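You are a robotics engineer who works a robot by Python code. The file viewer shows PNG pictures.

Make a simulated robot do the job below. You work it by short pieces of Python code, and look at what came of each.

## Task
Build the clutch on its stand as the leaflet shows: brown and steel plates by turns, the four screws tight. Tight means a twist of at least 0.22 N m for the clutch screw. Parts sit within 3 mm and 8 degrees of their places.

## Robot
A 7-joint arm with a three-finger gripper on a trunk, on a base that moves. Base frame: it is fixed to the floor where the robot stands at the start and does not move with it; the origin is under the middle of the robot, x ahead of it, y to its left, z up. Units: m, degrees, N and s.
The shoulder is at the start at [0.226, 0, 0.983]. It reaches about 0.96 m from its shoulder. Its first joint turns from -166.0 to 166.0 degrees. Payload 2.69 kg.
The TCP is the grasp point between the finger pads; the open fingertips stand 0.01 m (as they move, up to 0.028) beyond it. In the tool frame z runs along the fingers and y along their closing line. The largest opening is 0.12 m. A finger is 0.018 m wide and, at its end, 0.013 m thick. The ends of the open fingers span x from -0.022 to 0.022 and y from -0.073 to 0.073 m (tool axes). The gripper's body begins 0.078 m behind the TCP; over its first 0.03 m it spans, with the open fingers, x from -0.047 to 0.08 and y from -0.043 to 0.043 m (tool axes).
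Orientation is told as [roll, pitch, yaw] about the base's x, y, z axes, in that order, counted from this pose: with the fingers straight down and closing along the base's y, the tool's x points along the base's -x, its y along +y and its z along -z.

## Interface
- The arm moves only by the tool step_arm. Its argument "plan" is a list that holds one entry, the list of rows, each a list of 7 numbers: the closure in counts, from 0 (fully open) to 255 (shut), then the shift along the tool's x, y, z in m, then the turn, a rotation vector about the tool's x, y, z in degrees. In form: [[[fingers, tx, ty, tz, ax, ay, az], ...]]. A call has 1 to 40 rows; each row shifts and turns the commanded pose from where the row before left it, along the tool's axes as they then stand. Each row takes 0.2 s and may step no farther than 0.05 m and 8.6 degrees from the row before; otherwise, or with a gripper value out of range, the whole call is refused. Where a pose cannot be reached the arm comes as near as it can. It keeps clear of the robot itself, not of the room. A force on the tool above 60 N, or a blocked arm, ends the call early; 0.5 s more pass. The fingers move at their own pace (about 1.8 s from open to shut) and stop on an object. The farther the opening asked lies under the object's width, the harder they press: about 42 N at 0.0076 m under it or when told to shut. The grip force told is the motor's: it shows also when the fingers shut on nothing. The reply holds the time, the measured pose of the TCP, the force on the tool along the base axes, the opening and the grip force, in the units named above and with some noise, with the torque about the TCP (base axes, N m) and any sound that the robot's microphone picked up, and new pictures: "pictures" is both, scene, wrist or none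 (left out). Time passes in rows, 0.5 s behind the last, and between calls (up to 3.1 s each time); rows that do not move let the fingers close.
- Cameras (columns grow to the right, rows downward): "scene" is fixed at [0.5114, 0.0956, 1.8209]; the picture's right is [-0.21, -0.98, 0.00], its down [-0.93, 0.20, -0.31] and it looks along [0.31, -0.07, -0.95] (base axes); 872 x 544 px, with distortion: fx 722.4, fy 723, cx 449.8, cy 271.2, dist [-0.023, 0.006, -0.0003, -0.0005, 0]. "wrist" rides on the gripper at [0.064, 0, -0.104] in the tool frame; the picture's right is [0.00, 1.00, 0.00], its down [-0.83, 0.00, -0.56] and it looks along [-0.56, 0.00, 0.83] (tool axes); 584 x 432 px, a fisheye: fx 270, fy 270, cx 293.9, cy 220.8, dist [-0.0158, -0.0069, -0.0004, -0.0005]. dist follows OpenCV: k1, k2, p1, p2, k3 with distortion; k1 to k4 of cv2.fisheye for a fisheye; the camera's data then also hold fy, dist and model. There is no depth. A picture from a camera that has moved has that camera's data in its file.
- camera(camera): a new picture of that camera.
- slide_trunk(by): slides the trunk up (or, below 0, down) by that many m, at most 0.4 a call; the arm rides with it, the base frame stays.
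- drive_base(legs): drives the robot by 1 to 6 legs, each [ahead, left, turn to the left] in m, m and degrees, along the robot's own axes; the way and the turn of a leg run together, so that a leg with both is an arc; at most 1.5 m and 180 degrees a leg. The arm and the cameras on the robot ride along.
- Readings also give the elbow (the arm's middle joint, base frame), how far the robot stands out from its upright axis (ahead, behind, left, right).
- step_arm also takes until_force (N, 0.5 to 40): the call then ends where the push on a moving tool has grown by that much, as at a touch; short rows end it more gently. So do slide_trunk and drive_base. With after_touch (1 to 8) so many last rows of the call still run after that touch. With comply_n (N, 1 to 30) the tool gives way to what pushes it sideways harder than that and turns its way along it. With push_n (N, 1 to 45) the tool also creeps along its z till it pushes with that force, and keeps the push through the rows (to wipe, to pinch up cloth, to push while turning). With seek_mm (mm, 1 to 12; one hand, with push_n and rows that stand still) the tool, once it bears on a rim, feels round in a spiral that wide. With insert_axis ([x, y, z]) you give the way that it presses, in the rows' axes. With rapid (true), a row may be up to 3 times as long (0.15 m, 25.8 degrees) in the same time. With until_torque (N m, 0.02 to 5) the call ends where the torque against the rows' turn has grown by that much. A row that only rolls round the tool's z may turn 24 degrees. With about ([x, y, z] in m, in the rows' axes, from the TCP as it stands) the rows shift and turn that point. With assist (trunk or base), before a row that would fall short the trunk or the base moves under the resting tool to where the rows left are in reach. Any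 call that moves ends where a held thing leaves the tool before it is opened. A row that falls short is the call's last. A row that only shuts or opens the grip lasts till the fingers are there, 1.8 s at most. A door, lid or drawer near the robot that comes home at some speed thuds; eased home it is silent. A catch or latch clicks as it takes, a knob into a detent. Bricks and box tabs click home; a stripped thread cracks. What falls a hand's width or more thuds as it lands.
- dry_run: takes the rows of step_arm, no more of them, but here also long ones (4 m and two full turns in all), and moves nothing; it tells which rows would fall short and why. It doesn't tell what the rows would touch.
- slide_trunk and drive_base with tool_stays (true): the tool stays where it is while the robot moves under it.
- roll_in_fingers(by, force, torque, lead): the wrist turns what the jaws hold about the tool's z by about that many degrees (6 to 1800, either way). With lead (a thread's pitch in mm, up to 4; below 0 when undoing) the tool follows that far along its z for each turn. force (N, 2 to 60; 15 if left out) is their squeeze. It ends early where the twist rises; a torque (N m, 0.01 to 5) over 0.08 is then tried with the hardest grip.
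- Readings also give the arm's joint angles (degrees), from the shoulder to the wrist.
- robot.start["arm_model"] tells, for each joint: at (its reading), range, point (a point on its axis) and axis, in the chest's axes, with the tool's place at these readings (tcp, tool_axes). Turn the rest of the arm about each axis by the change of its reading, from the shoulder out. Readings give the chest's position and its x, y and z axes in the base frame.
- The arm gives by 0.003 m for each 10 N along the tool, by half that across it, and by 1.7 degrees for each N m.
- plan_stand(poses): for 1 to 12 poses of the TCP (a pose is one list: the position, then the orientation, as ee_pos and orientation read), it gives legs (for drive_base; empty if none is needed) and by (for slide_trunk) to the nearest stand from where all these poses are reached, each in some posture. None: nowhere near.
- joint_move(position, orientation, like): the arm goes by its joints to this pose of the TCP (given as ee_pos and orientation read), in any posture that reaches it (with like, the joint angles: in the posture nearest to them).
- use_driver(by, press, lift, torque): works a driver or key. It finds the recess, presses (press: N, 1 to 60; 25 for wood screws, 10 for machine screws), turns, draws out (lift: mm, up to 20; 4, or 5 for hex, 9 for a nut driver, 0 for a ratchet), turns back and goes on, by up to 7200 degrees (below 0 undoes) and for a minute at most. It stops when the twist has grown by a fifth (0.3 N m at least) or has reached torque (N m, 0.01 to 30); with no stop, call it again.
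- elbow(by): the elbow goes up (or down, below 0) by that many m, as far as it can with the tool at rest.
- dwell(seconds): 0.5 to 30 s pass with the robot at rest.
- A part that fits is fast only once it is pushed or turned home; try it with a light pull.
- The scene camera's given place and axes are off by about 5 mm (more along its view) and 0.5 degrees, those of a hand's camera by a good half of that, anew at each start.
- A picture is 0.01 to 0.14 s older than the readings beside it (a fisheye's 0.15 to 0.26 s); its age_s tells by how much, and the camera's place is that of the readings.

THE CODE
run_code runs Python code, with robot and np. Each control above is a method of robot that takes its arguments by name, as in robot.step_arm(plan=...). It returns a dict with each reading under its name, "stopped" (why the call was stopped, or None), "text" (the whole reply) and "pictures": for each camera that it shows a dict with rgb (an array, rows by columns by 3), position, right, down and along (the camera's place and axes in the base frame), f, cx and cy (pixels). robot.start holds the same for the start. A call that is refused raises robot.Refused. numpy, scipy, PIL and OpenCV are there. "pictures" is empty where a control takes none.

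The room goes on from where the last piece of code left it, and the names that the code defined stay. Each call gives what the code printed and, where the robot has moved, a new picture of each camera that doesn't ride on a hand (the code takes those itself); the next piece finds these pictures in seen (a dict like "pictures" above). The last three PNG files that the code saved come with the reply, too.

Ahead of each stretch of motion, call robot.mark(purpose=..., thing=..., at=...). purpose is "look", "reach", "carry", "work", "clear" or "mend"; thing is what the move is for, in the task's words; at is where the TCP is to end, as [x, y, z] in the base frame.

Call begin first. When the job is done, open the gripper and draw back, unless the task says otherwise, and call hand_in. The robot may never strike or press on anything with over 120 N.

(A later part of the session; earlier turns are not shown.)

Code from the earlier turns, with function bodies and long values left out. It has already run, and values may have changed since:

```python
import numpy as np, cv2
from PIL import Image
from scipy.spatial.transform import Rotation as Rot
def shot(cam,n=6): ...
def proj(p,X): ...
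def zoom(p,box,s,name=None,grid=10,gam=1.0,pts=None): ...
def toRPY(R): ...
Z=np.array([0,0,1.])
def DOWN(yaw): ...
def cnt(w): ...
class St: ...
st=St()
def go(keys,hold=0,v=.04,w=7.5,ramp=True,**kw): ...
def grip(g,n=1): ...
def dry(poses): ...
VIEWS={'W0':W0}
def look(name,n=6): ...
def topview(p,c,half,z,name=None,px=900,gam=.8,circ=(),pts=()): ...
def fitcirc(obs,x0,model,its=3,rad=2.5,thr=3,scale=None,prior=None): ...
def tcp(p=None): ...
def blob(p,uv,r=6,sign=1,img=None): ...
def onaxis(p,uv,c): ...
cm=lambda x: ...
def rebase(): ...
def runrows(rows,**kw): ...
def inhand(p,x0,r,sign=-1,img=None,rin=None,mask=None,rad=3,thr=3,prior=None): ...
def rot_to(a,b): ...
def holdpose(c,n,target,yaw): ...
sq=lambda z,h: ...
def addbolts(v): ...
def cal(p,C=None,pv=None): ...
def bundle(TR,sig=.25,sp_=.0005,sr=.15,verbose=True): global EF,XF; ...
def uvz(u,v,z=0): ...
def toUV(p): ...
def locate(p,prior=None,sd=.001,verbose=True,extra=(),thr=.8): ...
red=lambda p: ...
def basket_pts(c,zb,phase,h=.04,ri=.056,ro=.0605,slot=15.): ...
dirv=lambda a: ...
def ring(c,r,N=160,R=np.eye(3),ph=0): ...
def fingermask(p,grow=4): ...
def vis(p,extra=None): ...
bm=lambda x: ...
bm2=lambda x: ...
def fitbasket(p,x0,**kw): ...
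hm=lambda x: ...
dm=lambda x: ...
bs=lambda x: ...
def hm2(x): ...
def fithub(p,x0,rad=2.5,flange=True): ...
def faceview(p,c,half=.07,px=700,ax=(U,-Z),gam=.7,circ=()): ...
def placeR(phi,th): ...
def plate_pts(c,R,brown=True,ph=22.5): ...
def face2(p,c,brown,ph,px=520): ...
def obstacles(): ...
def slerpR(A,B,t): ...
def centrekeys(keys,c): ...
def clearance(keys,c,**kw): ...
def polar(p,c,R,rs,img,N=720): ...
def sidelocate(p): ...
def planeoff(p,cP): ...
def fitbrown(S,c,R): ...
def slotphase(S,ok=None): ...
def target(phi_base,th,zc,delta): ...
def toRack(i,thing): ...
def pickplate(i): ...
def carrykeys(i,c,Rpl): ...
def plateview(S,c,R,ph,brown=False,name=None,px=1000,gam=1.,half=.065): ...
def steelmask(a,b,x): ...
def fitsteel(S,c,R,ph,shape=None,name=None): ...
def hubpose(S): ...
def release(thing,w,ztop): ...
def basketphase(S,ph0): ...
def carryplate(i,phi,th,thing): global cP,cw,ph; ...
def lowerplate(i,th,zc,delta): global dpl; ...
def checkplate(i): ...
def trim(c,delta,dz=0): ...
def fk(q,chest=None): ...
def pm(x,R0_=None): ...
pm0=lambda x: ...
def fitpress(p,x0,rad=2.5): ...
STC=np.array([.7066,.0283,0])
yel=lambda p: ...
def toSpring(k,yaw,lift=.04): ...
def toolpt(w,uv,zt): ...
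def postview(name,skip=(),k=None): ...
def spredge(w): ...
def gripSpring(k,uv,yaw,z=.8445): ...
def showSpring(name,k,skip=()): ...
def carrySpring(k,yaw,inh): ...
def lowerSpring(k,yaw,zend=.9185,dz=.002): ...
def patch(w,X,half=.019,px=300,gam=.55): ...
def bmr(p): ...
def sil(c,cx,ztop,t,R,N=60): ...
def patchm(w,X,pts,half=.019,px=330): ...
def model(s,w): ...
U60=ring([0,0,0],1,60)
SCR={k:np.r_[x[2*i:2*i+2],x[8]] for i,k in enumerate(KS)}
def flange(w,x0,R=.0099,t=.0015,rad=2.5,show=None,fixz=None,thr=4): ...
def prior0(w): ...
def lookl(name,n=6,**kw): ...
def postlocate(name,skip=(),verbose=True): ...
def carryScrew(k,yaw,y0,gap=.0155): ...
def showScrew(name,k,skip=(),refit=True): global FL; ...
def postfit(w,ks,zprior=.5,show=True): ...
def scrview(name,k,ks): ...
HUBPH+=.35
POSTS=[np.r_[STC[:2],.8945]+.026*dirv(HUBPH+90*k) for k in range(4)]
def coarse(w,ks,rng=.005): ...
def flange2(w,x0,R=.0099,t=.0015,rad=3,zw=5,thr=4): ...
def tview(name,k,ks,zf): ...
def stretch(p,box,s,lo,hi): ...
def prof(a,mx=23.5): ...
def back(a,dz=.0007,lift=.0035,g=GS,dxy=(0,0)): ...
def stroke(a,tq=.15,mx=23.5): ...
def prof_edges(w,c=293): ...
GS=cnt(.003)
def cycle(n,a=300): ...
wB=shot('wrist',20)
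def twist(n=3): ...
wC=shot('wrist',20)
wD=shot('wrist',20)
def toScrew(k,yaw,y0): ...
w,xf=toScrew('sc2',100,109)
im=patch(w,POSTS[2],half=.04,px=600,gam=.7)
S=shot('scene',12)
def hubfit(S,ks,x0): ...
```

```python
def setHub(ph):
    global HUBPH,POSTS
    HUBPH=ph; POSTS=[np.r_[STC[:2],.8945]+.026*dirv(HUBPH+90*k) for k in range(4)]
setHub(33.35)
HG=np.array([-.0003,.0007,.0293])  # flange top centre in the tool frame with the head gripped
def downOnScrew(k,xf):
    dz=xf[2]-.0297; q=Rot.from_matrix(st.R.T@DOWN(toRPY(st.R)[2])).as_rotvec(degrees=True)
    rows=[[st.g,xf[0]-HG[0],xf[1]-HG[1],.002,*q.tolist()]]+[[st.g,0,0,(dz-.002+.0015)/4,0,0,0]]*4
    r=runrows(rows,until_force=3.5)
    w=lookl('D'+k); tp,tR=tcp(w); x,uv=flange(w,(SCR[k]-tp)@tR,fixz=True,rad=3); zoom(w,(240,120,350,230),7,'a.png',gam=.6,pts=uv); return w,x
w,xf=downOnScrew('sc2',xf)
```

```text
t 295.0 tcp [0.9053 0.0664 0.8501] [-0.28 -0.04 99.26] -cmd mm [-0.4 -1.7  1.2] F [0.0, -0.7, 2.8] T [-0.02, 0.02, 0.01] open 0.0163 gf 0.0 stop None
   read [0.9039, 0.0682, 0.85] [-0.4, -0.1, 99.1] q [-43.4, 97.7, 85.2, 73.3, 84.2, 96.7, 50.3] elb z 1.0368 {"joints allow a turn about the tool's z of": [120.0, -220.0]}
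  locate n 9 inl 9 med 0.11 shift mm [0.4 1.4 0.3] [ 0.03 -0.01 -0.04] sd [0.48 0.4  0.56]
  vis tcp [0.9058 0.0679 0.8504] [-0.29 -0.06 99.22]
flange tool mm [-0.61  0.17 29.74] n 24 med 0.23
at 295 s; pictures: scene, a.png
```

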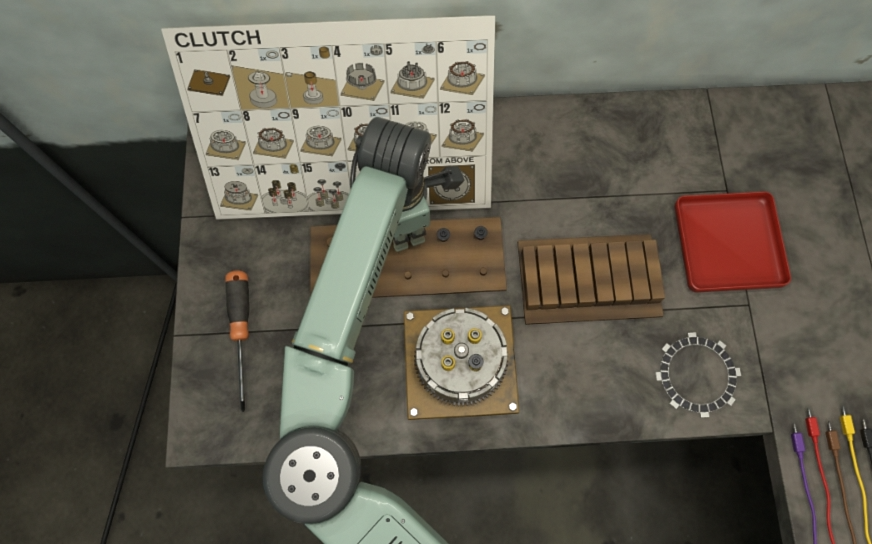

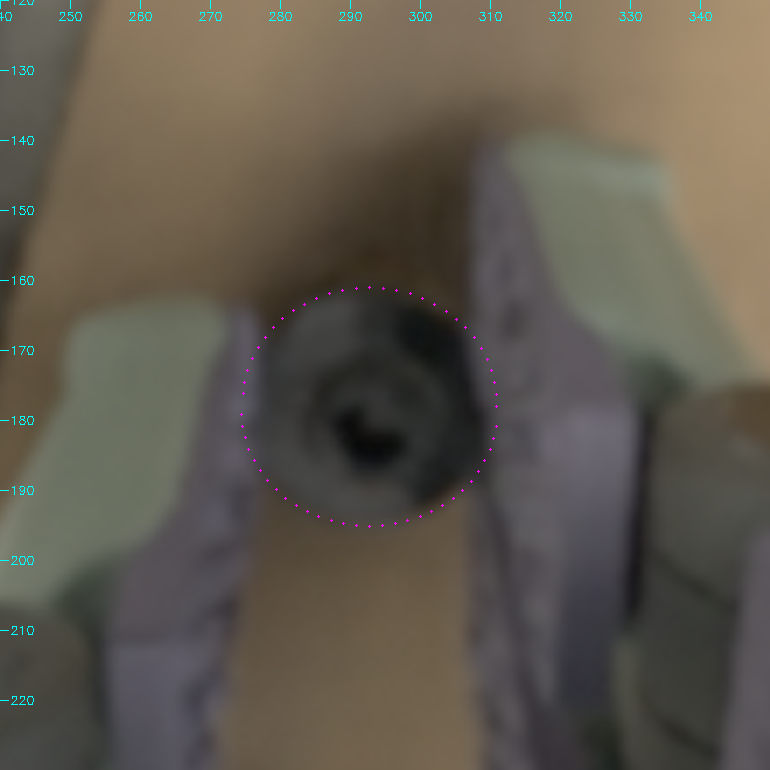

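```python
r=runrows([[GS,0,0,.0004,0,0,0],[GS,0,0,0,0,0,0],[GS,0,0,0,0,0,0]])
w=lookl('Gsc2'); tp,tR=tcp(w); zoom(w,(250,130,340,220),10,'a.png',gam=.55,pts=proj(cal(w),(HG+U60*.0099+np.outer(U60[:,0]>0,Z)*.0015)@tR.T+tp)); print(prof_edges(w))
```

```text
t 296.2 tcp [0.9055 0.0664 0.85  ] [-0.41  0.45 99.27] -cmd mm [-0.3 -1.5 -0. ] F [0.9, -0.6, 3.7] T [0.02, -0.01, -0.01] open 0.0083 gf 25.7 stop None
   read [0.9039, 0.0684, 0.8495] [-0.2, 0.4, 99.1] q [-43.6, 97.6, 85.0, 73.3, 84.0, 96.5, 50.5] elb z 1.0386 {'mean force': [0.85, 0.0, 4.03], "joints allow a turn about the tool's z of": [120.0, -220.0]}
  locate n 10 inl 10 med 0.16 shift mm [0.4 1.5 0.3] [ 0.03  0.01 -0.04] sd [0.47 0.4  0.55]
  vis tcp [0.9059 0.068  0.8503] [-0.41  0.42 99.23]
[165.17 161.48 194.71 197.64  -3.69   2.93]
at 296 s; pictures: scene, a.png
```

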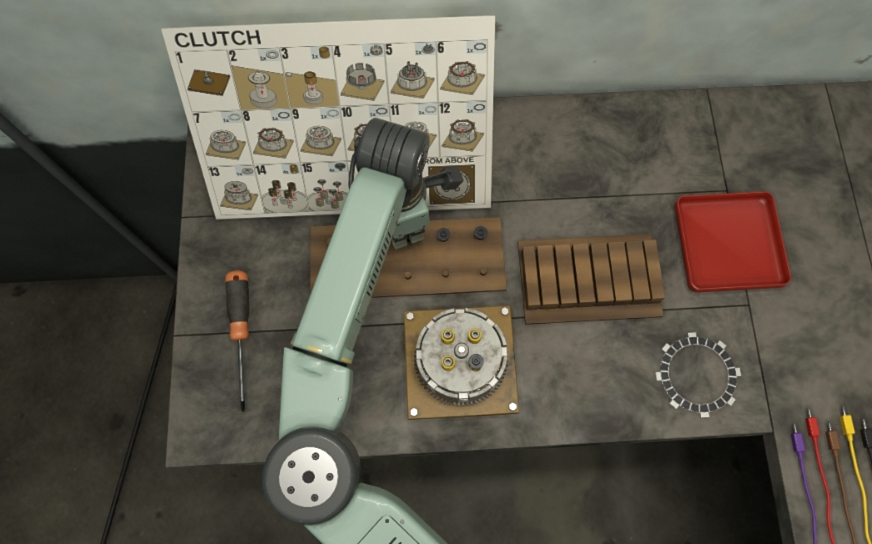

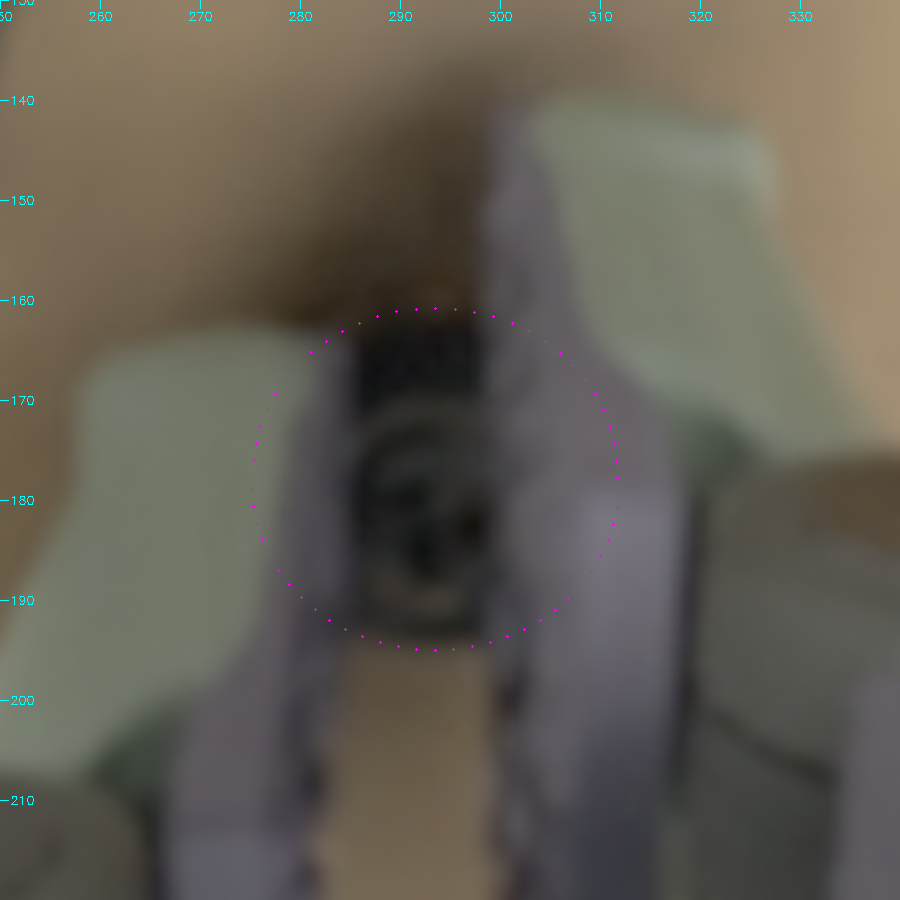

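```python
FL=HG.copy(); TIP=np.array([0,0,.012])
d=dry([(st.p+[0,0,.08],DOWN(150)),(POSTS[0]+[0,0,.05],DOWN(260)),(POSTS[0]+[0,0,.033],DOWN(260)),(POSTS[0]+[0,0,.033],DOWN(110)),(POSTS[0]+[0,0,.033],DOWN(-40)),(POSTS[0]+[0,0,.026],DOWN(-46))])
if 'every row' in d['text']:
    r=carryScrew(0,260,99.2,gap=.015)
    w=look('Hsc2'); locate(w,prior=prior0(w),sd=.0015); tp,tR=tcp(w); print(tp,toRPY(tR),(tp+tR@(FL+TIP)-POSTS[0])*1e3,prof_edges(w))
    zoom(w,(180,70,400,280),4.5,'a.png',gam=.7,pts=proj(cal(w),np.vstack([ring(q,.0052,24) for q in POSTS]+[(FL+U60*.0099+np.outer(U60[:,0]>0,Z)*.0015)@tR.T+tp])))
```

```text
every row is in reach
t 301.5 tcp [0.7277 0.0422 0.94  ] [  -0.64    0.28 -100.3 ] -cmd mm [-0.  -0.8 -0.3] F [0.2, -0.1, -0.1] T [-0.02, -0.02, 0.01] open 0.007 gf 23.1 stop None
   read [0.7266, 0.0423, 0.94] [-0.6, 0.2, -100.5] q [-65.4, 113.1, 76.8, 109.3, 63.7, 94.5, -126.9] elb z 1.1335 {"joints allow a turn about the tool's z of": [300.0, -50.0]}
  locate n 15 inl 14 med 0.27 shift mm [1.6 0.5 2. ] [ 0.01 -0.02 -0.  ] sd [0.35 0.3  0.33]
[0.7293 0.0427 0.942 ] [  -0.625     0.2904 -100.305 ] [1.2409 0.0109 6.1905] [143.09 160.85 194.87 203.52  17.76   8.64]
at 302 s; pictures: scene, a.png
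```

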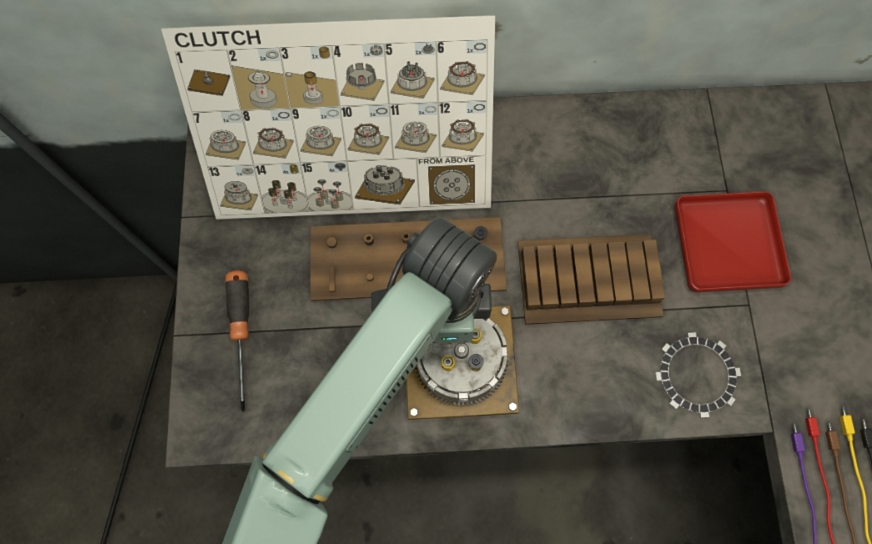

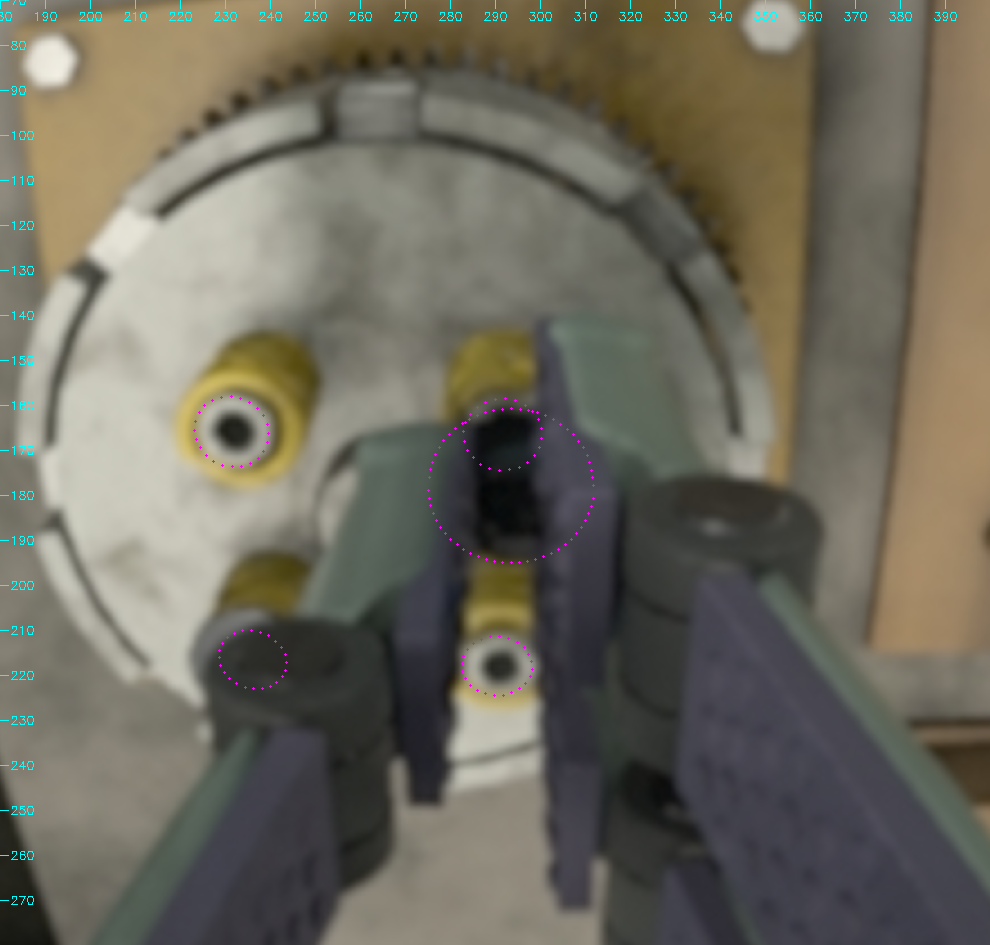

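```python
FL[1]=.0011
PP=postfit(w,(1,3),zprior=.3); tp,tR=tcp(w); print((tp+tR@(FL+TIP)-PP[0])*1e3)
def scrview(name,k,ks):
    w=look(name); locate(w,prior=prior0(w),sd=.0015,verbose=False); coarse(w,ks,.003); PP=postfit(w,ks,zprior=.3); tp,tR=tcp(w); b=tp+tR@(FL+TIP)
    print('  tip err mm',((b-PP[k])*1e3).round(2),'rpy',toRPY(tR).round(2))
    zoom(w,(205,95,375,245),6,'a.png',gam=.7,pts=proj(cal(w),np.vstack([ring(q,.0052,24) for q in PP]+[(FL+U60*.0099+np.outer(U60[:,0]>0,Z)*.0015)@tR.T+tp]))); return w,PP
R=DOWN(260); r=go([(PP[0]+[0,0,.002]-R@(FL+TIP),R,None,.003)],ramp=False,hold=1,until_force=4)
w,PP=scrview('H2sc2',0,(1,3))
```

```text
postfit shift mm [-0.45  0.05 -0.02] hub turn -0.04 dr [-0.01 -0.07] med 0.09 [40, 40, 8, 16] tcp [0.7289 0.0428 0.942 ]
[1.1765 0.0024 6.1709]
t 302.3 tcp [0.7249 0.043  0.9336] [ -0.02  -0.27 -99.83] -cmd mm [-2.4 -0.  -4.2] F [0.1, 0.7, -0.3] T [0.0, 0.01, 0.01] open 0.007 gf 22.3 stop None
   read [0.7251, 0.0437, 0.9359] [0.0, -0.3, -100.1] q [-65.9, 111.7, 76.5, 110.2, 64.7, 94.2, -127.9] elb z 1.1276 {"joints allow a turn about the tool's z of": [300.0, -50.0]}
  coarse [171.7999  -0.0005   0.    ]
  postfit shift mm [ 0.22 -0.23 -0.04] hub turn 0.03 dr [-0.03 -0.02] med 0.1 [40, 40, 8, 21] tcp [0.7268 0.0429 0.9356]
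  tip err mm [-0.54 -0.36 -0.2 ] rpy [ -0.01  -0.23 -99.9 ]
at 302 s; pictures: scene, a.png
```

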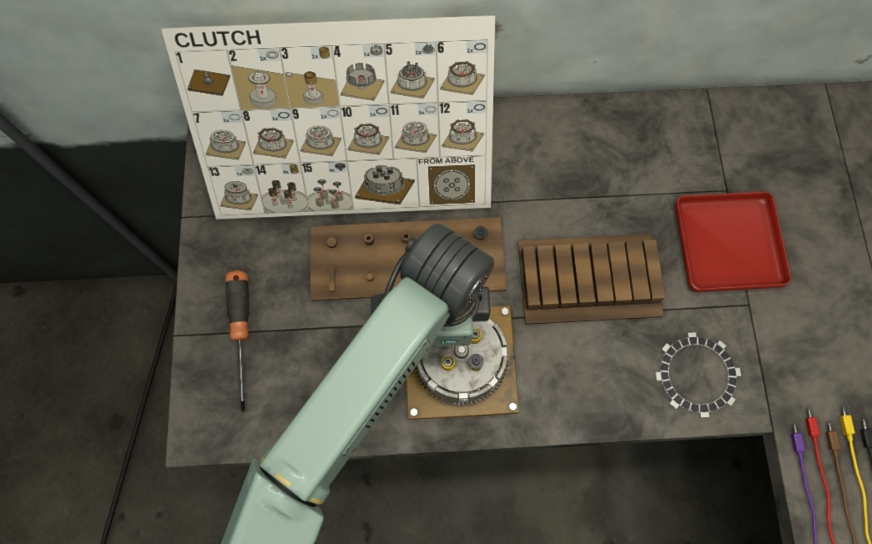

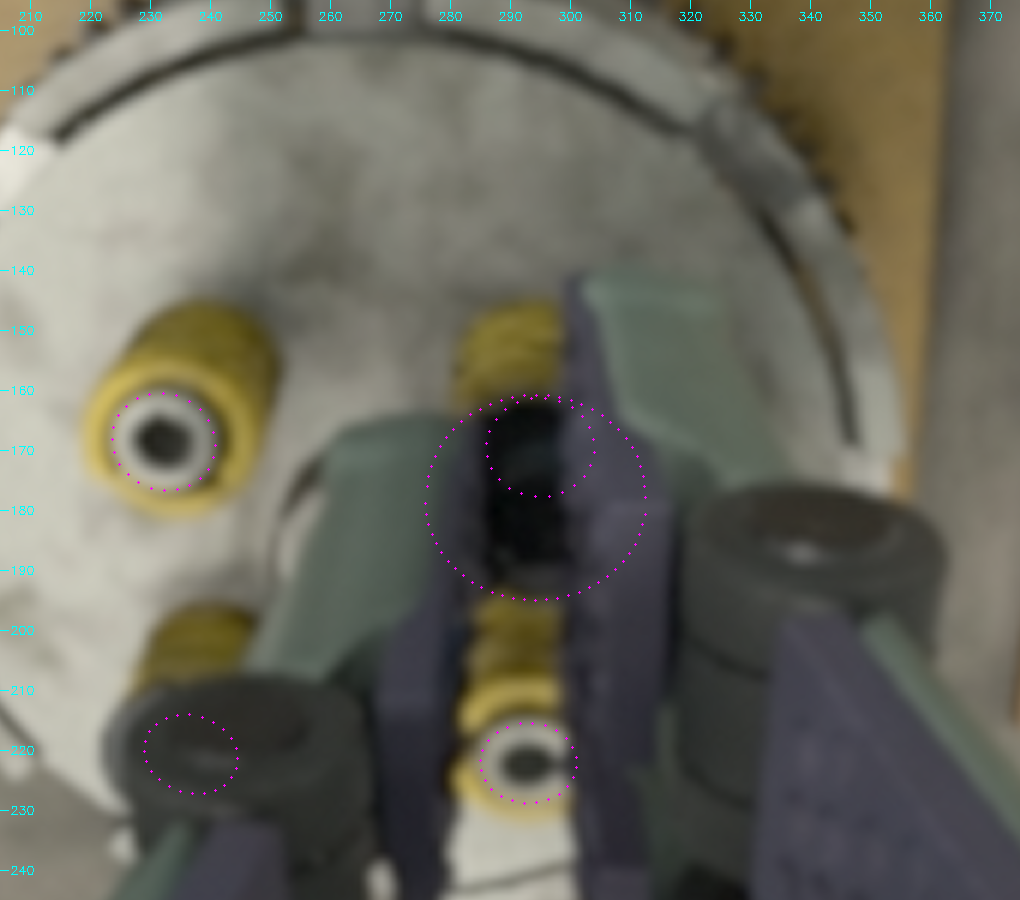

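```python
def insertScrew(k,PP,f=.8):
    e=(PP[k]-(st.p+st.R@(FL+TIP)))@st.R; dz=st.p[2]-.929
    return runrows([[st.g,e[0]*f,e[1]*f,.0004,0,0,0]]+[[st.g,0,0,(dz+.0006)/5,0,0,0]]*5,until_force=6)
r=insertScrew(0,PP); w,PP=scrview('H3sc2',0,(1,3))
```

```text
t 303.8 tcp [0.7269 0.0426 0.9284] [ -0.11  -0.18 -99.85] -cmd mm [-0.3 -0.5  0.4] F [0.0, 0.5, 2.1] T [0.01, 0.01, -0.01] open 0.007 gf 22.7 stop None
   read [0.7259, 0.0432, 0.9287] [0.1, -0.2, -100.1] q [-65.8, 111.4, 77.2, 110.6, 65.2, 93.6, -128.0] elb z 1.1241 {"joints allow a turn about the tool's z of": [300.0, -50.0]}
  coarse [165.0471  -0.0005   0.    ]
  postfit shift mm [ 0.11 -0.13 -0.13] hub turn 0.01 dr [-0.02 -0.  ] med 0.17 [40, 40, 8, 16] tcp [0.7271 0.0425 0.9294]
  tip err mm [-0.27 -0.67 -6.36] rpy [ -0.11  -0.19 -99.87]
at 304 s; pictures: scene, a.png
```

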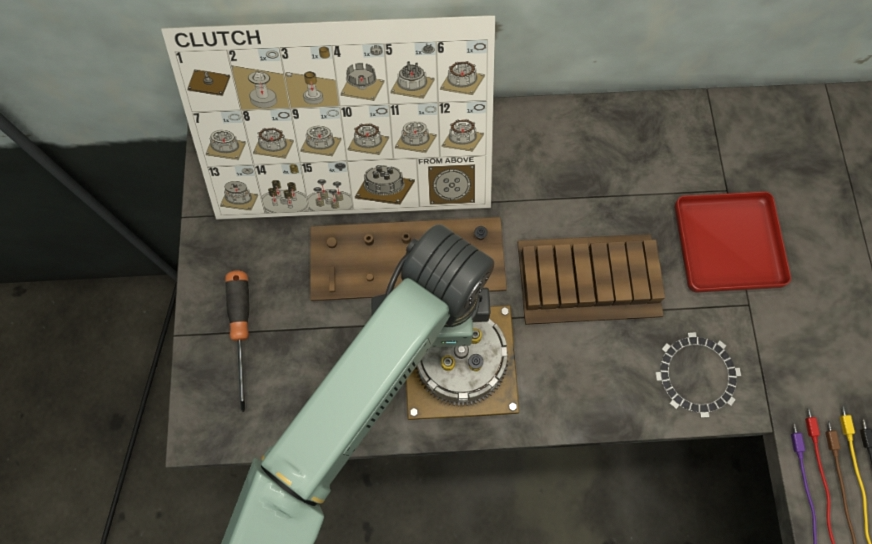

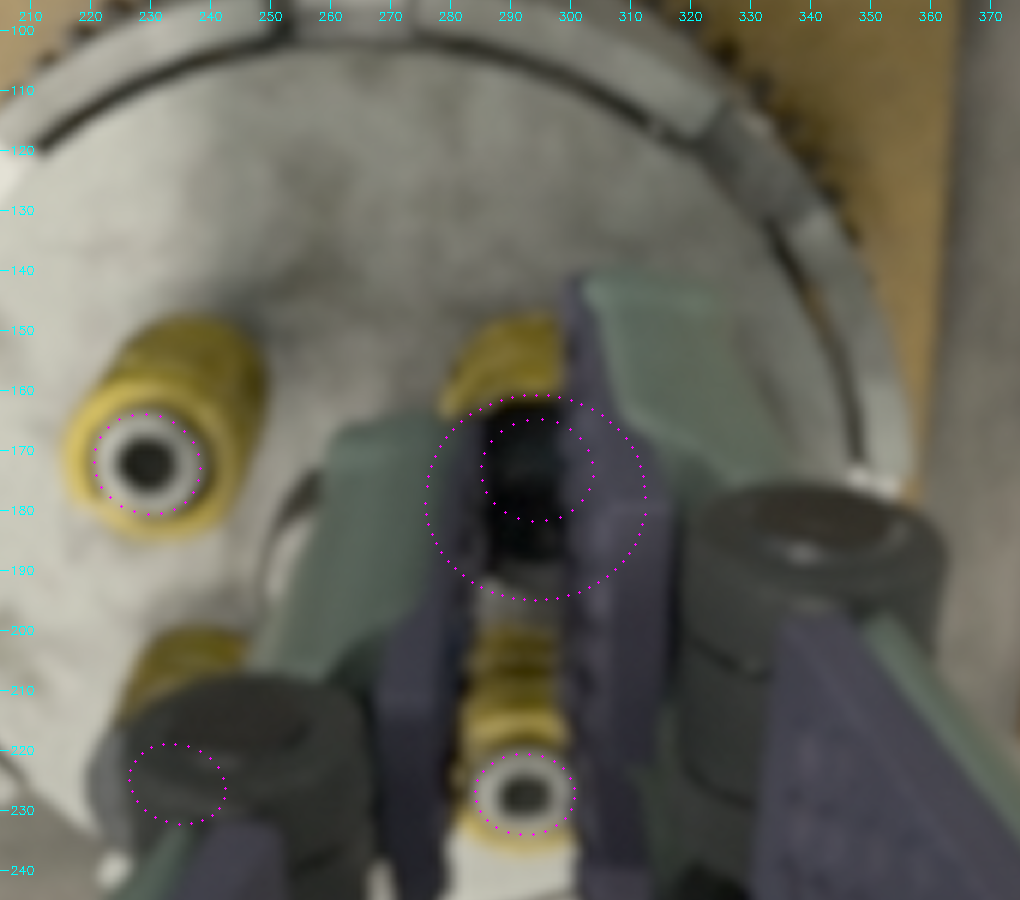

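```python
AB=[0,.0009,0]
robot.mark(purpose='work',thing='clutch screw',at=[round(float(v),4) for v in(st.p-[0,0,.004])])
r=runrows([[st.g,0,0,.0006,0,0,0]])
r=cycle(2)
w,PP=scrview('C2sc2',0,(1,3))
```

```text
t 304.2 tcp [0.727  0.0427 0.9283] [ -0.08  -0.23 -99.88] -cmd mm [-0.1  0.2 -0.5] F [-0.8, -1.6, 4.8] T [-0.04, -0.01, 0.02] open 0.007 gf 22.3 stop None
   read [0.7259, 0.0433, 0.9287] [0.1, -0.3, -100.1] q [-65.9, 111.4, 77.1, 110.6, 65.3, 93.6, -128.0] elb z 1.1241 {"joints allow a turn about the tool's z of": [300.0, -50.0]}
t 307.5 tcp [0.7257 0.0414 0.9302] [  0.    -0.18 -40.06] -cmd mm [-1.4 -1.2  1.3] F [1.0, -0.4, 4.5] T [0.08, -0.03, 0.01] open 0.007 gf 22.6 stop None
   read [0.7265, 0.0433, 0.9296] [-0.1, -0.3, -40.2] q [-62.8, 101.3, 70.7, 110.8, 72.2, 103.2, 168.1] elb z 1.0678 {"joints allow a turn about the tool's z of": [0.0, -150.0]}
t 311.5 tcp [0.7267 0.0438 0.9276] [  0.43  -0.31 -99.35] -cmd mm [-0.4  1.2 -0.5] F [-0.1, 2.0, 5.2] T [0.07, -0.02, -0.01] open 0.0083 gf 18.7 stop None
   read [0.7263, 0.0443, 0.9279] [0.4, -0.2, -99.5] q [-65.5, 109.1, 75.9, 111.0, 67.1, 95.1, -129.5] elb z 1.112 {'mean force': [0.29, 1.46, 4.62], "joints allow a turn about the tool's z of": [300.0, -40.0]}
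t 314.7 tcp [0.7264 0.0418 0.9283] [  0.03  -0.08 -40.  ] -cmd mm [-0.7 -0.8  0.1] F [-1.0, 0.0, 0.0] T [0.05, 0.01, 0.0] open 0.008 gf 14.6 stop None
   read [0.7263, 0.0426, 0.9273] [0.1, -0.1, -40.3] q [-63.2, 102.5, 71.6, 110.8, 71.5, 102.1, 168.4] elb z 1.0758 {"joints allow a turn about the tool's z of": [0.0, -140.0]}
t 318.9 tcp [0.7263 0.0437 0.9271] [  0.08   0.09 -99.93] -cmd mm [-0.8  1.2 -0.4] F [0.7, 0.8, 2.7] T [-0.03, -0.07, -0.03] open 0.008 gf 30.1 stop None
   read [0.7251, 0.0435, 0.9257] [0.1, 0.1, -99.9] q [-65.9, 111.2, 77.3, 111.0, 65.8, 93.5, -128.3] elb z 1.1246 {'mean force': [0.68, 0.74, 3.6], "joints allow a turn about the tool's z of": [300.0, -40.0]}
  coarse [150.8743   0.       0.0005]
  postfit shift mm [-0.39 -0.13 -0.16] hub turn 1.15 dr [ 0.05 -0.01] med 0.19 [40, 40, 13, 25] tcp [0.7272 0.0432 0.9275]
  tip err mm [ 0.33 -0.23 -8.26] rpy [  0.1    0.07 -99.82]
at 319 s; pictures: scene, a.png
```

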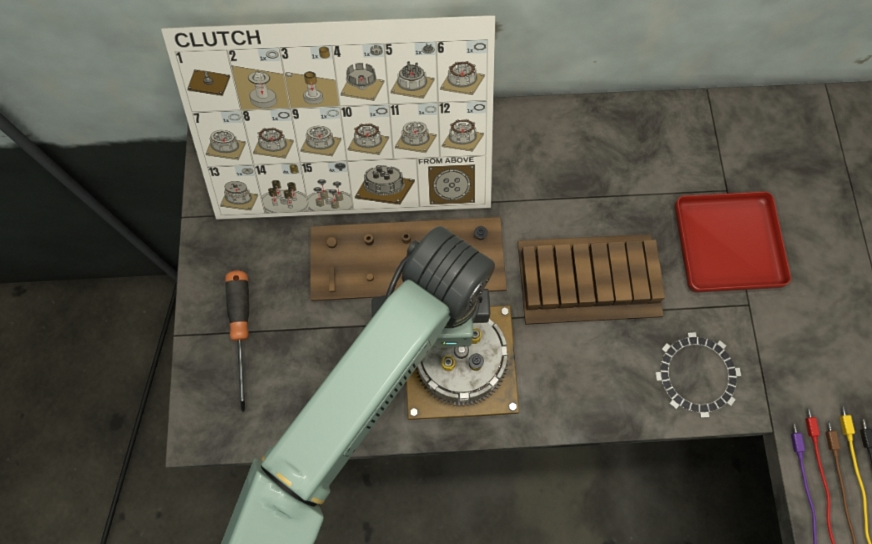

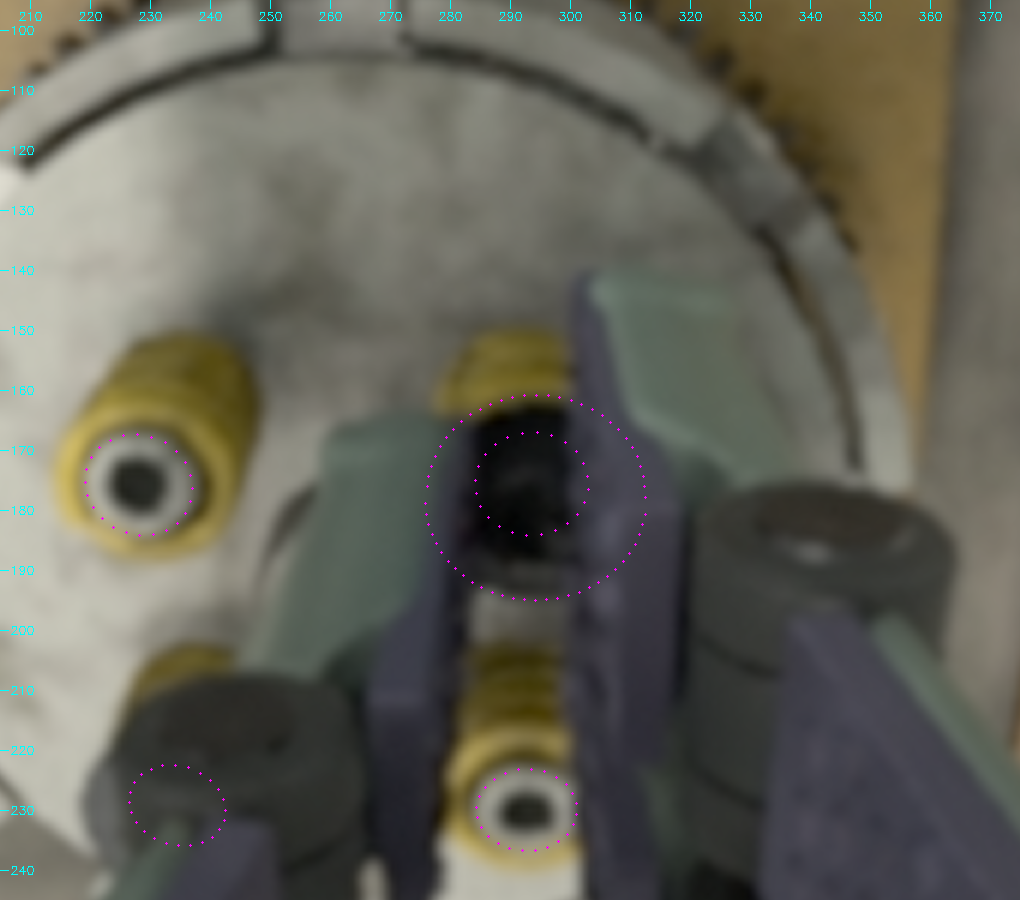

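```python
r=cycle(3)
w=lookl('C3sc2'); zoom(w,(205,95,375,245),6,'a.png',gam=.7); print(r['stopped'])
```

```text
t 322.1 tcp [0.7266 0.0425 0.926 ] [ -0.16  -0.14 -40.07] -cmd mm [-0.7 -0.8 -1.5] F [0.2, 0.2, -0.7] T [0.07, -0.04, -0.02] open 0.0078 gf 29.5 stop None
   read [0.7269, 0.0428, 0.9264] [-0.2, -0.3, -40.1] q [-62.5, 100.2, 70.5, 110.9, 73.0, 103.9, 167.9] elb z 1.0658 {"joints allow a turn about the tool's z of": [0.0, -160.0]}
t 326.4 tcp [0.7253 0.0435 0.9271] [  0.13   0.04 -99.72] -cmd mm [-2.   0.3  0.3] F [0.0, 0.2, 3.4] T [-0.01, -0.02, 0.04] open 0.0078 gf 29.4 stop None
   read [0.7261, 0.0423, 0.9271] [0.1, 0.0, -100.0] q [-66.0, 111.7, 77.7, 111.0, 65.5, 92.9, -128.2] elb z 1.1291 {'mean force': [0.24, 0.2, 2.79], "joints allow a turn about the tool's z of": [300.0, -50.0]}
t 329.6 tcp [0.7258 0.0425 0.9268] [  0.08  -0.44 -40.25] -cmd mm [-1.4 -0.7 -0.1] F [0.8, 0.1, 3.5] T [0.01, 0.03, 0.01] open 0.0073 gf 27.4 stop None
   read [0.7266, 0.043, 0.9254] [0.0, -0.2, -40.2] q [-63.1, 101.0, 71.2, 111.4, 72.7, 102.6, 168.1] elb z 1.0694 {"joints allow a turn about the tool's z of": [0.0, -150.0]}
t 333.6 tcp [0.7259 0.0426 0.9257] [  0.46  -0.01 -99.85] -cmd mm [-1.3 -0.7 -0.4] F [0.2, 0.2, 3.1] T [-0.01, 0.01, -0.03] open 0.0075 gf 17.2 stop None
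   read [0.7264, 0.043, 0.9254] [0.4, 0.1, -100.0] q [-65.8, 109.8, 76.5, 111.4, 66.9, 94.3, -128.8] elb z 1.1175 {'mean force': [0.34, 0.29, 2.15], "joints allow a turn about the tool's z of": [300.0, -40.0]}
t 337.2 tcp [0.7272 0.042  0.9254] [ -0.07  -0.22 -39.97] -cmd mm [-0.1 -1.2 -0.7] F [2.8, -0.6, 3.0] T [-0.01, -0.07, 0.05] open 0.0082 gf 19.7 stop None
   read [0.7265, 0.0417, 0.9253] [-0.1, -0.3, -40.3] q [-62.4, 99.9, 70.1, 111.0, 73.2, 104.3, 167.6] elb z 1.0615 {"joints allow a turn about the tool's z of": [0.0, -170.0]}
t 341.2 tcp [0.7261 0.0422 0.9251] [  0.36   0.11 -99.81] -cmd mm [-1.1 -1.  -0.4] F [-0.6, 0.7, 4.7] T [0.03, 0.04, -0.05] open 0.0082 gf 18.2 stop None
   read [0.7271, 0.0431, 0.9252] [0.4, 0.2, -99.9] q [-66.0, 111.3, 77.4, 111.2, 66.0, 93.0, -128.4] elb z 1.1269 {'mean force': [-0.38, 0.01, 3.67], "joints allow a turn about the tool's z of": [300.0, -50.0]}
  locate n 14 inl 12 med 0.34 shift mm [1.7 0.2 0.9] [ 0.01 -0.03 -0.  ] sd [0.32 0.27 0.31]
  vis tcp [0.7279 0.0425 0.9259] [  0.38   0.13 -99.81]
None
at 341 s; pictures: scene, a.png
```

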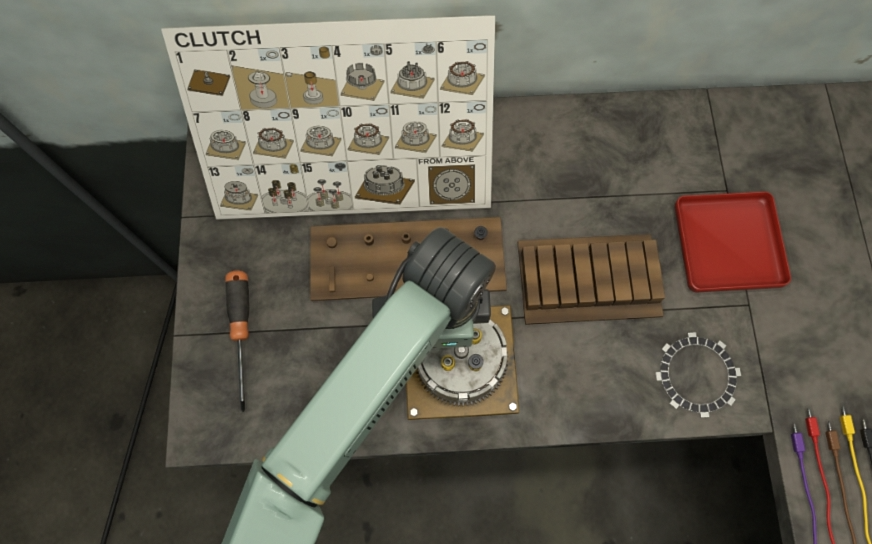

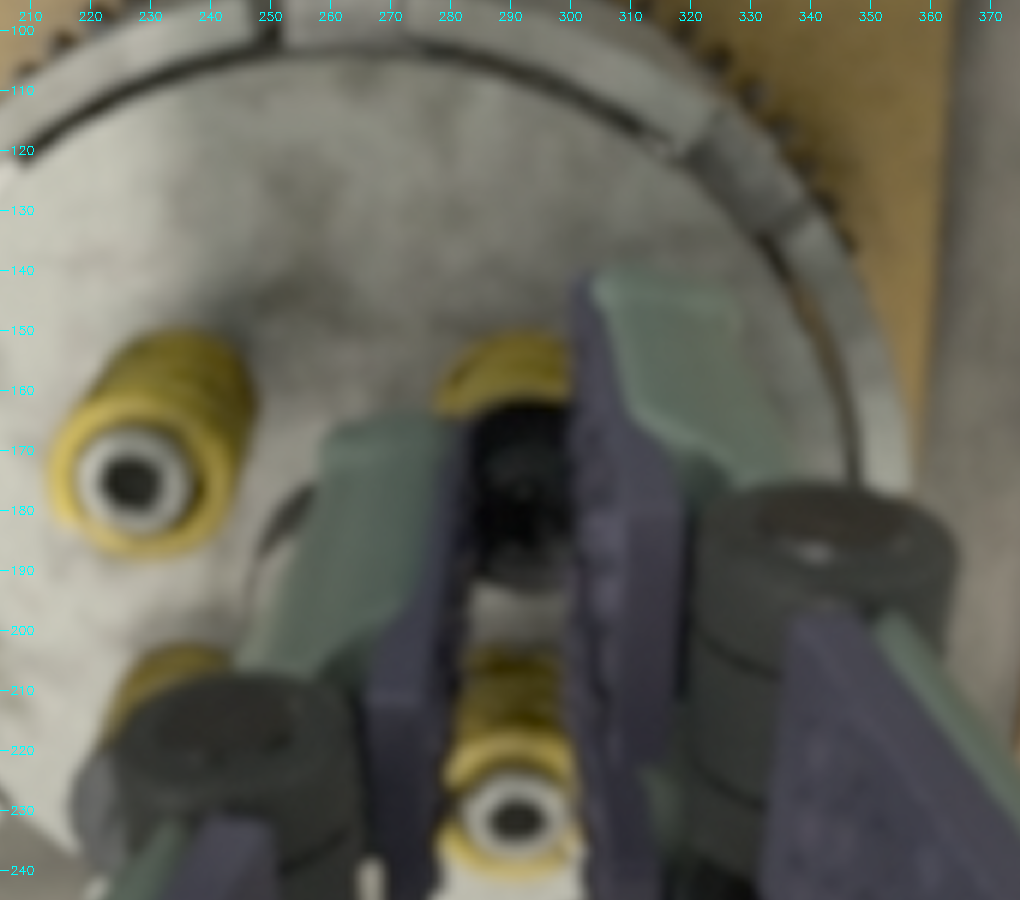

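```python
GF=cnt(.0245)
def toFlange(k,da,name,ks=None):
    rows=[[cnt(.016),0,0,-.002,0,0,0],[GF,0,0,-.0012,0,0,0]]+([[GF,0,0,0,0,0,float(x)] for x in prof(da)] if abs(da)>1 else [])+[[GF,0,0,0,0,0,0]]
    r=runrows(rows); w=lookl(name); tp,tR=tcp(w)
    best=None; x0=(np.r_[POSTS[k][:2],.8965]-tp)@tR; x0[:2]=[-.0003,.0006]
    xf,uv=flange2(w,x0,R=.0096,t=.001,rad=5); zoom(w,(205,95,375,245),6,'a.png',gam=.7,pts=uv); return w,xf
w,xf=toFlange(0,-45,'Fsc2')
```

```text
t 342.6 tcp [0.7262 0.0437 0.9272] [  0.09  -0.09 -54.58] -cmd mm [-1.7  1.2 -1.9] F [0.1, -0.7, 0.3] T [0.01, 0.0, 0.01] open 0.0243 gf 0.1 stop None
   read [0.7269, 0.0429, 0.9267] [0.2, -0.1, -54.7] q [-66.6, 114.4, 79.1, 110.9, 63.5, 90.7, -172.1] elb z 1.1422 {"joints allow a turn about the tool's z of": [350.0, 0.0]}
  locate: too few 0
  vis tcp [0.7266 0.0433 0.9272] [  0.09  -0.09 -54.58]
  flange tool mm [-0.09  1.   30.8 ] n 60 med 0.27
at 343 s; pictures: scene, a.png
```

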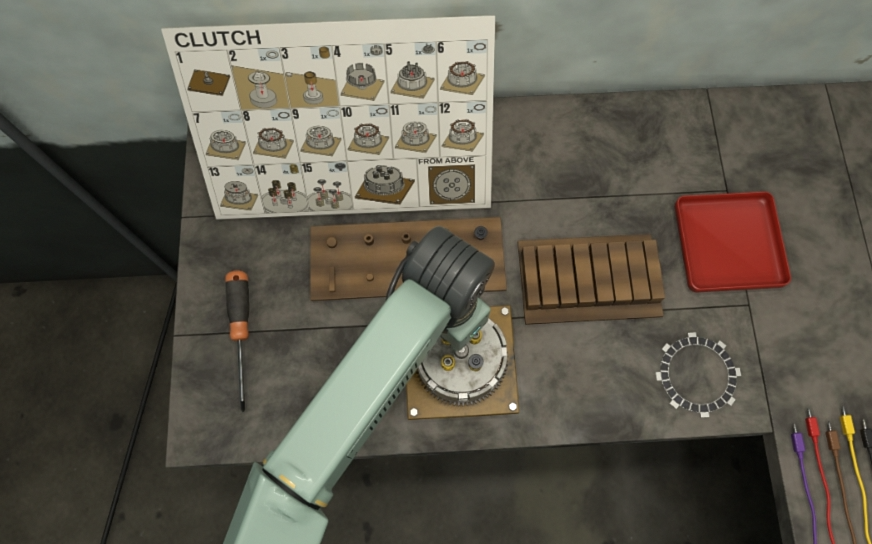

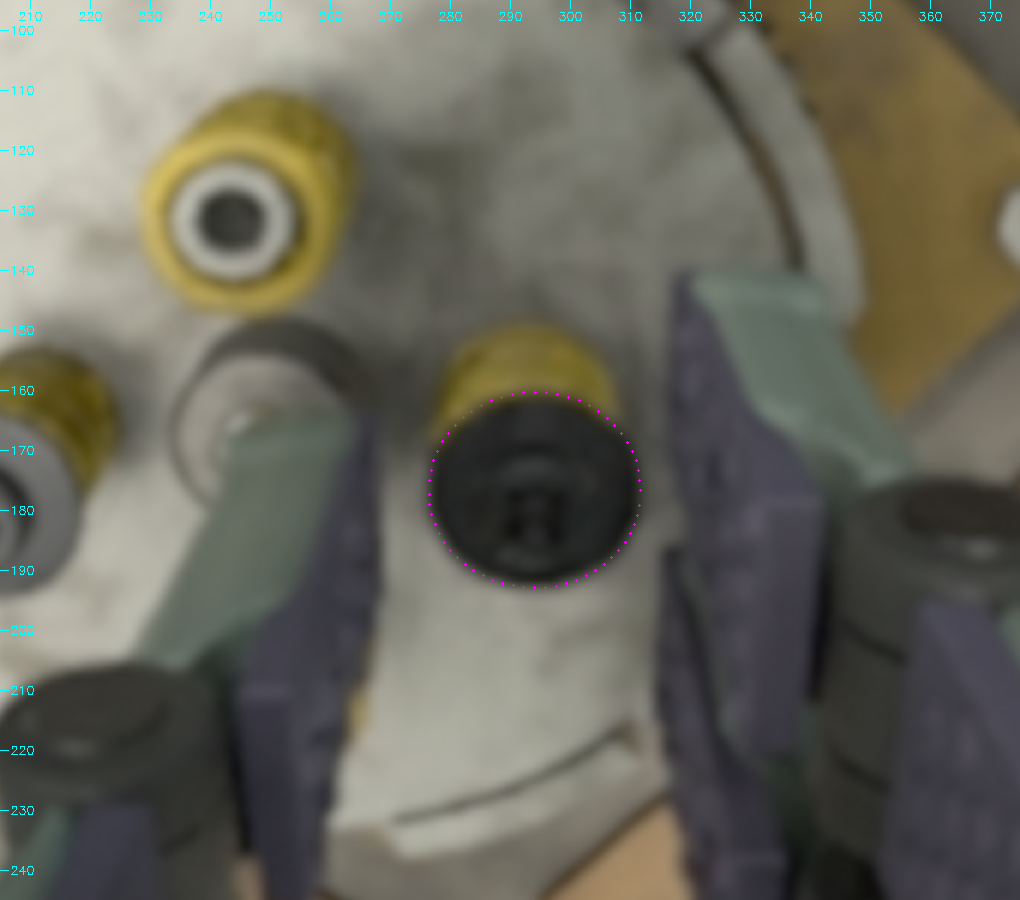

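```python
def gripFlange(xf,dz=.0072,roll=0):
    r=runrows([[GF,xf[0]+.0003,xf[1]-.0004,dz/3,0,0,roll],[GF,0,0,dz/3,0,0,0],[GF,0,0,dz/3,0,0,0]],until_force=6)
    if r['stopped']: return r
    return runrows([[255,0,0,0,0,0,0]]*3)
r=gripFlange(xf,roll=3)
wA=shot('wrist',12)
if not r['stopped'] and r['opening']>.017:
    r=runrows([[255,0,0,0,0,0,4.]]*12,about=[0,.0005,0],until_torque=.17); print(r['stopped'])
wB=shot('wrist',12)
Image.fromarray(np.hstack([stretch(q,(272,165,312,205),11,0,45) for q in(wA,wB)])).save('a.png'); zoom(wB,(205,95,375,245),6,'b.png',gam=.7)
```

```text
t 343.6 tcp [0.7284 0.0442 0.9196] [  0.09  -0.15 -57.63] -cmd mm [ 1.5  0.4 -0.4] F [-0.6, -0.2, -0.1] T [-0.01, -0.02, 0.0] open 0.0243 gf 0.0 stop None
   read [0.727, 0.0431, 0.9199] [0.1, -0.1, -57.9] q [-66.5, 113.5, 79.5, 111.4, 64.4, 90.4, -169.4] elb z 1.1356 {"joints allow a turn about the tool's z of": [350.0, 0.0]}
t 345.0 tcp [0.7287 0.0443 0.9196] [  0.12  -0.15 -57.52] -cmd mm [ 1.7  0.4 -0.5] F [0.8, 0.0, 0.3] T [0.02, -0.01, 0.05] open 0.0189 gf 41.6 stop None
   read [0.7272, 0.0433, 0.9198] [0.1, -0.1, -57.8] q [-66.5, 113.5, 79.6, 111.4, 64.4, 90.4, -169.4] elb z 1.1356 {'mean force': [0.59, 0.22, 0.07], "joints allow a turn about the tool's z of": [350.0, 0.0]}
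t 346.4 tcp [0.7267 0.0427 0.9209] [  0.17  -0.32 -69.75] -cmd mm [-0.2 -1.1  0.9] F [0.9, -1.2, -0.1] T [0.02, 0.0, 0.03] open 0.0184 gf 42.0 stop stopped in row 4: the torque grew by the amount asked; the commanded pose is now the measured one
   read [0.7271, 0.0434, 0.9196] [0.2, -0.3, -69.9] q [-66.2, 111.9, 78.6, 111.4, 65.6, 91.6, -158.0] elb z 1.1278 {"joints allow a turn about the tool's z of": [330.0, -10.0], 'stopped in row 4': 'the torque grew by the amount asked; the commanded pose is now the measured one'}
stopped in row 4: the torque grew by the amount asked; the commanded pose is now the measured one
at 346 s; pictures: scene, a.png, b.png
```

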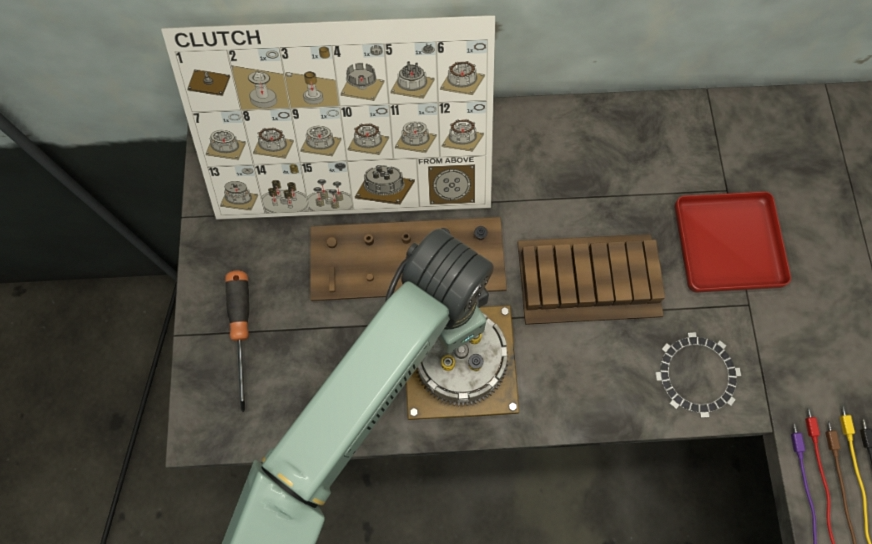

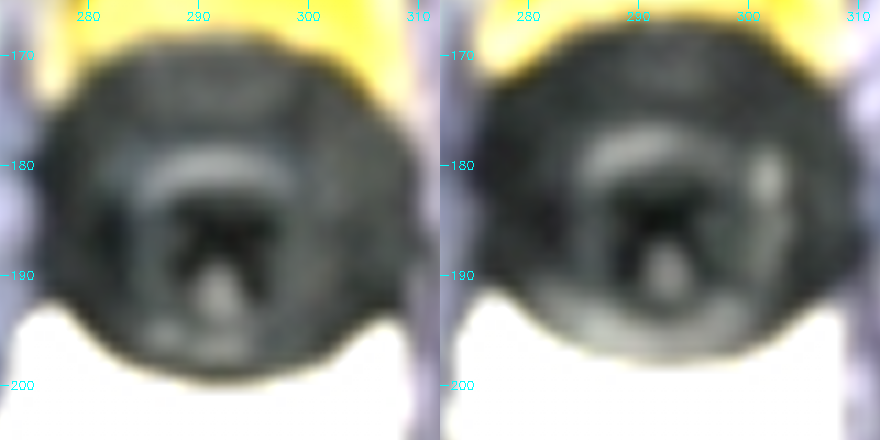

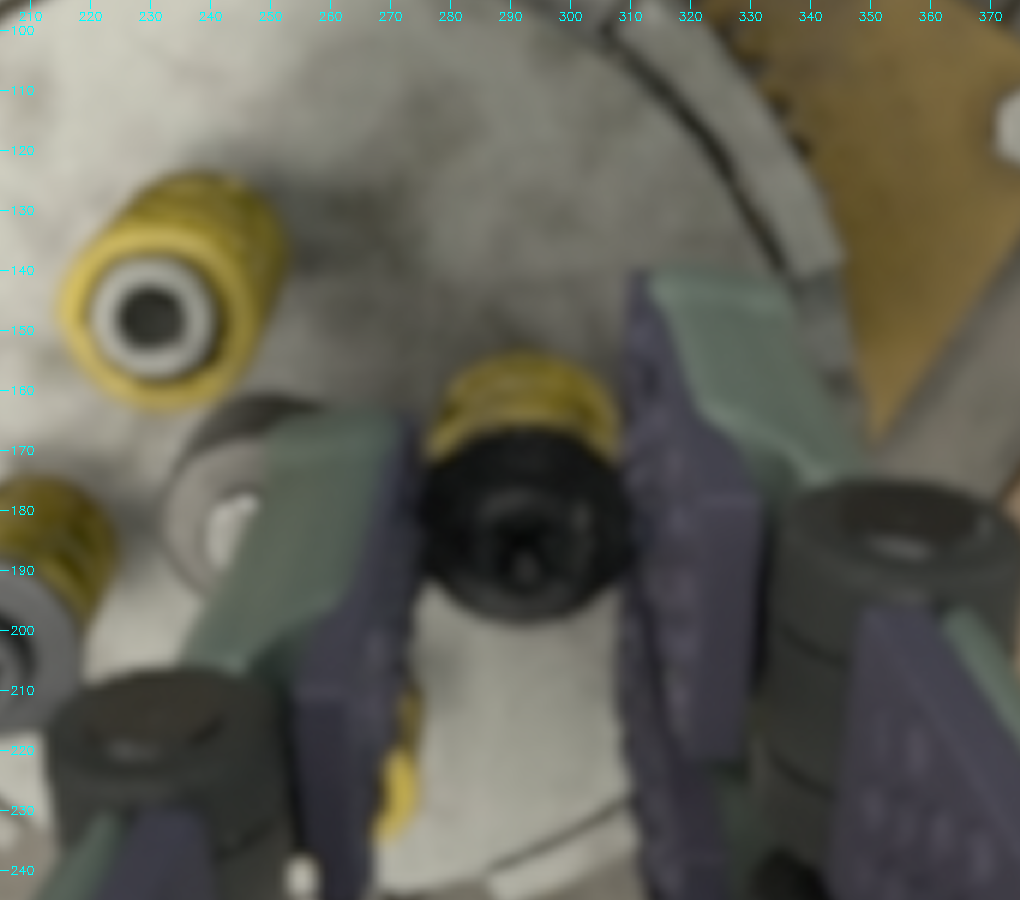

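```python
SLOW=(2,2,2,2,2,1.6,1.3,1,.8,.6,.4,.3)
r=runrows([[255,0,0,0,0,0,a] for a in SLOW],about=[0,.0005,0]); t=twist(3)
wC=shot('wrist',12); Image.fromarray(np.hstack([stretch(q,(272,165,312,205),11,0,45) for q in(wA,wB,wC)])).save('a.png')
```

```text
t 348.9 tcp [0.728  0.0433 0.92  ] [  0.16  -0.34 -84.73] -cmd mm [ 1.3  0.6 -1. ] F [-1.2, -3.2, 0.1] T [-0.05, -0.01, 0.28] open 0.019 gf 41.7 stop None
   read [0.7271, 0.0431, 0.9196] [0.3, -0.4, -84.9] q [-65.8, 110.0, 77.4, 111.3, 66.7, 93.4, -143.6] elb z 1.1174 {"joints allow a turn about the tool's z of": [320.0, -30.0]}
twist [0.28, 0.28, 0.25, 0.25] 0.265 F [-0.73, -3.25, -0.44] gf 41.8 open 0.019
at 350 s; pictures: scene, a.png
```

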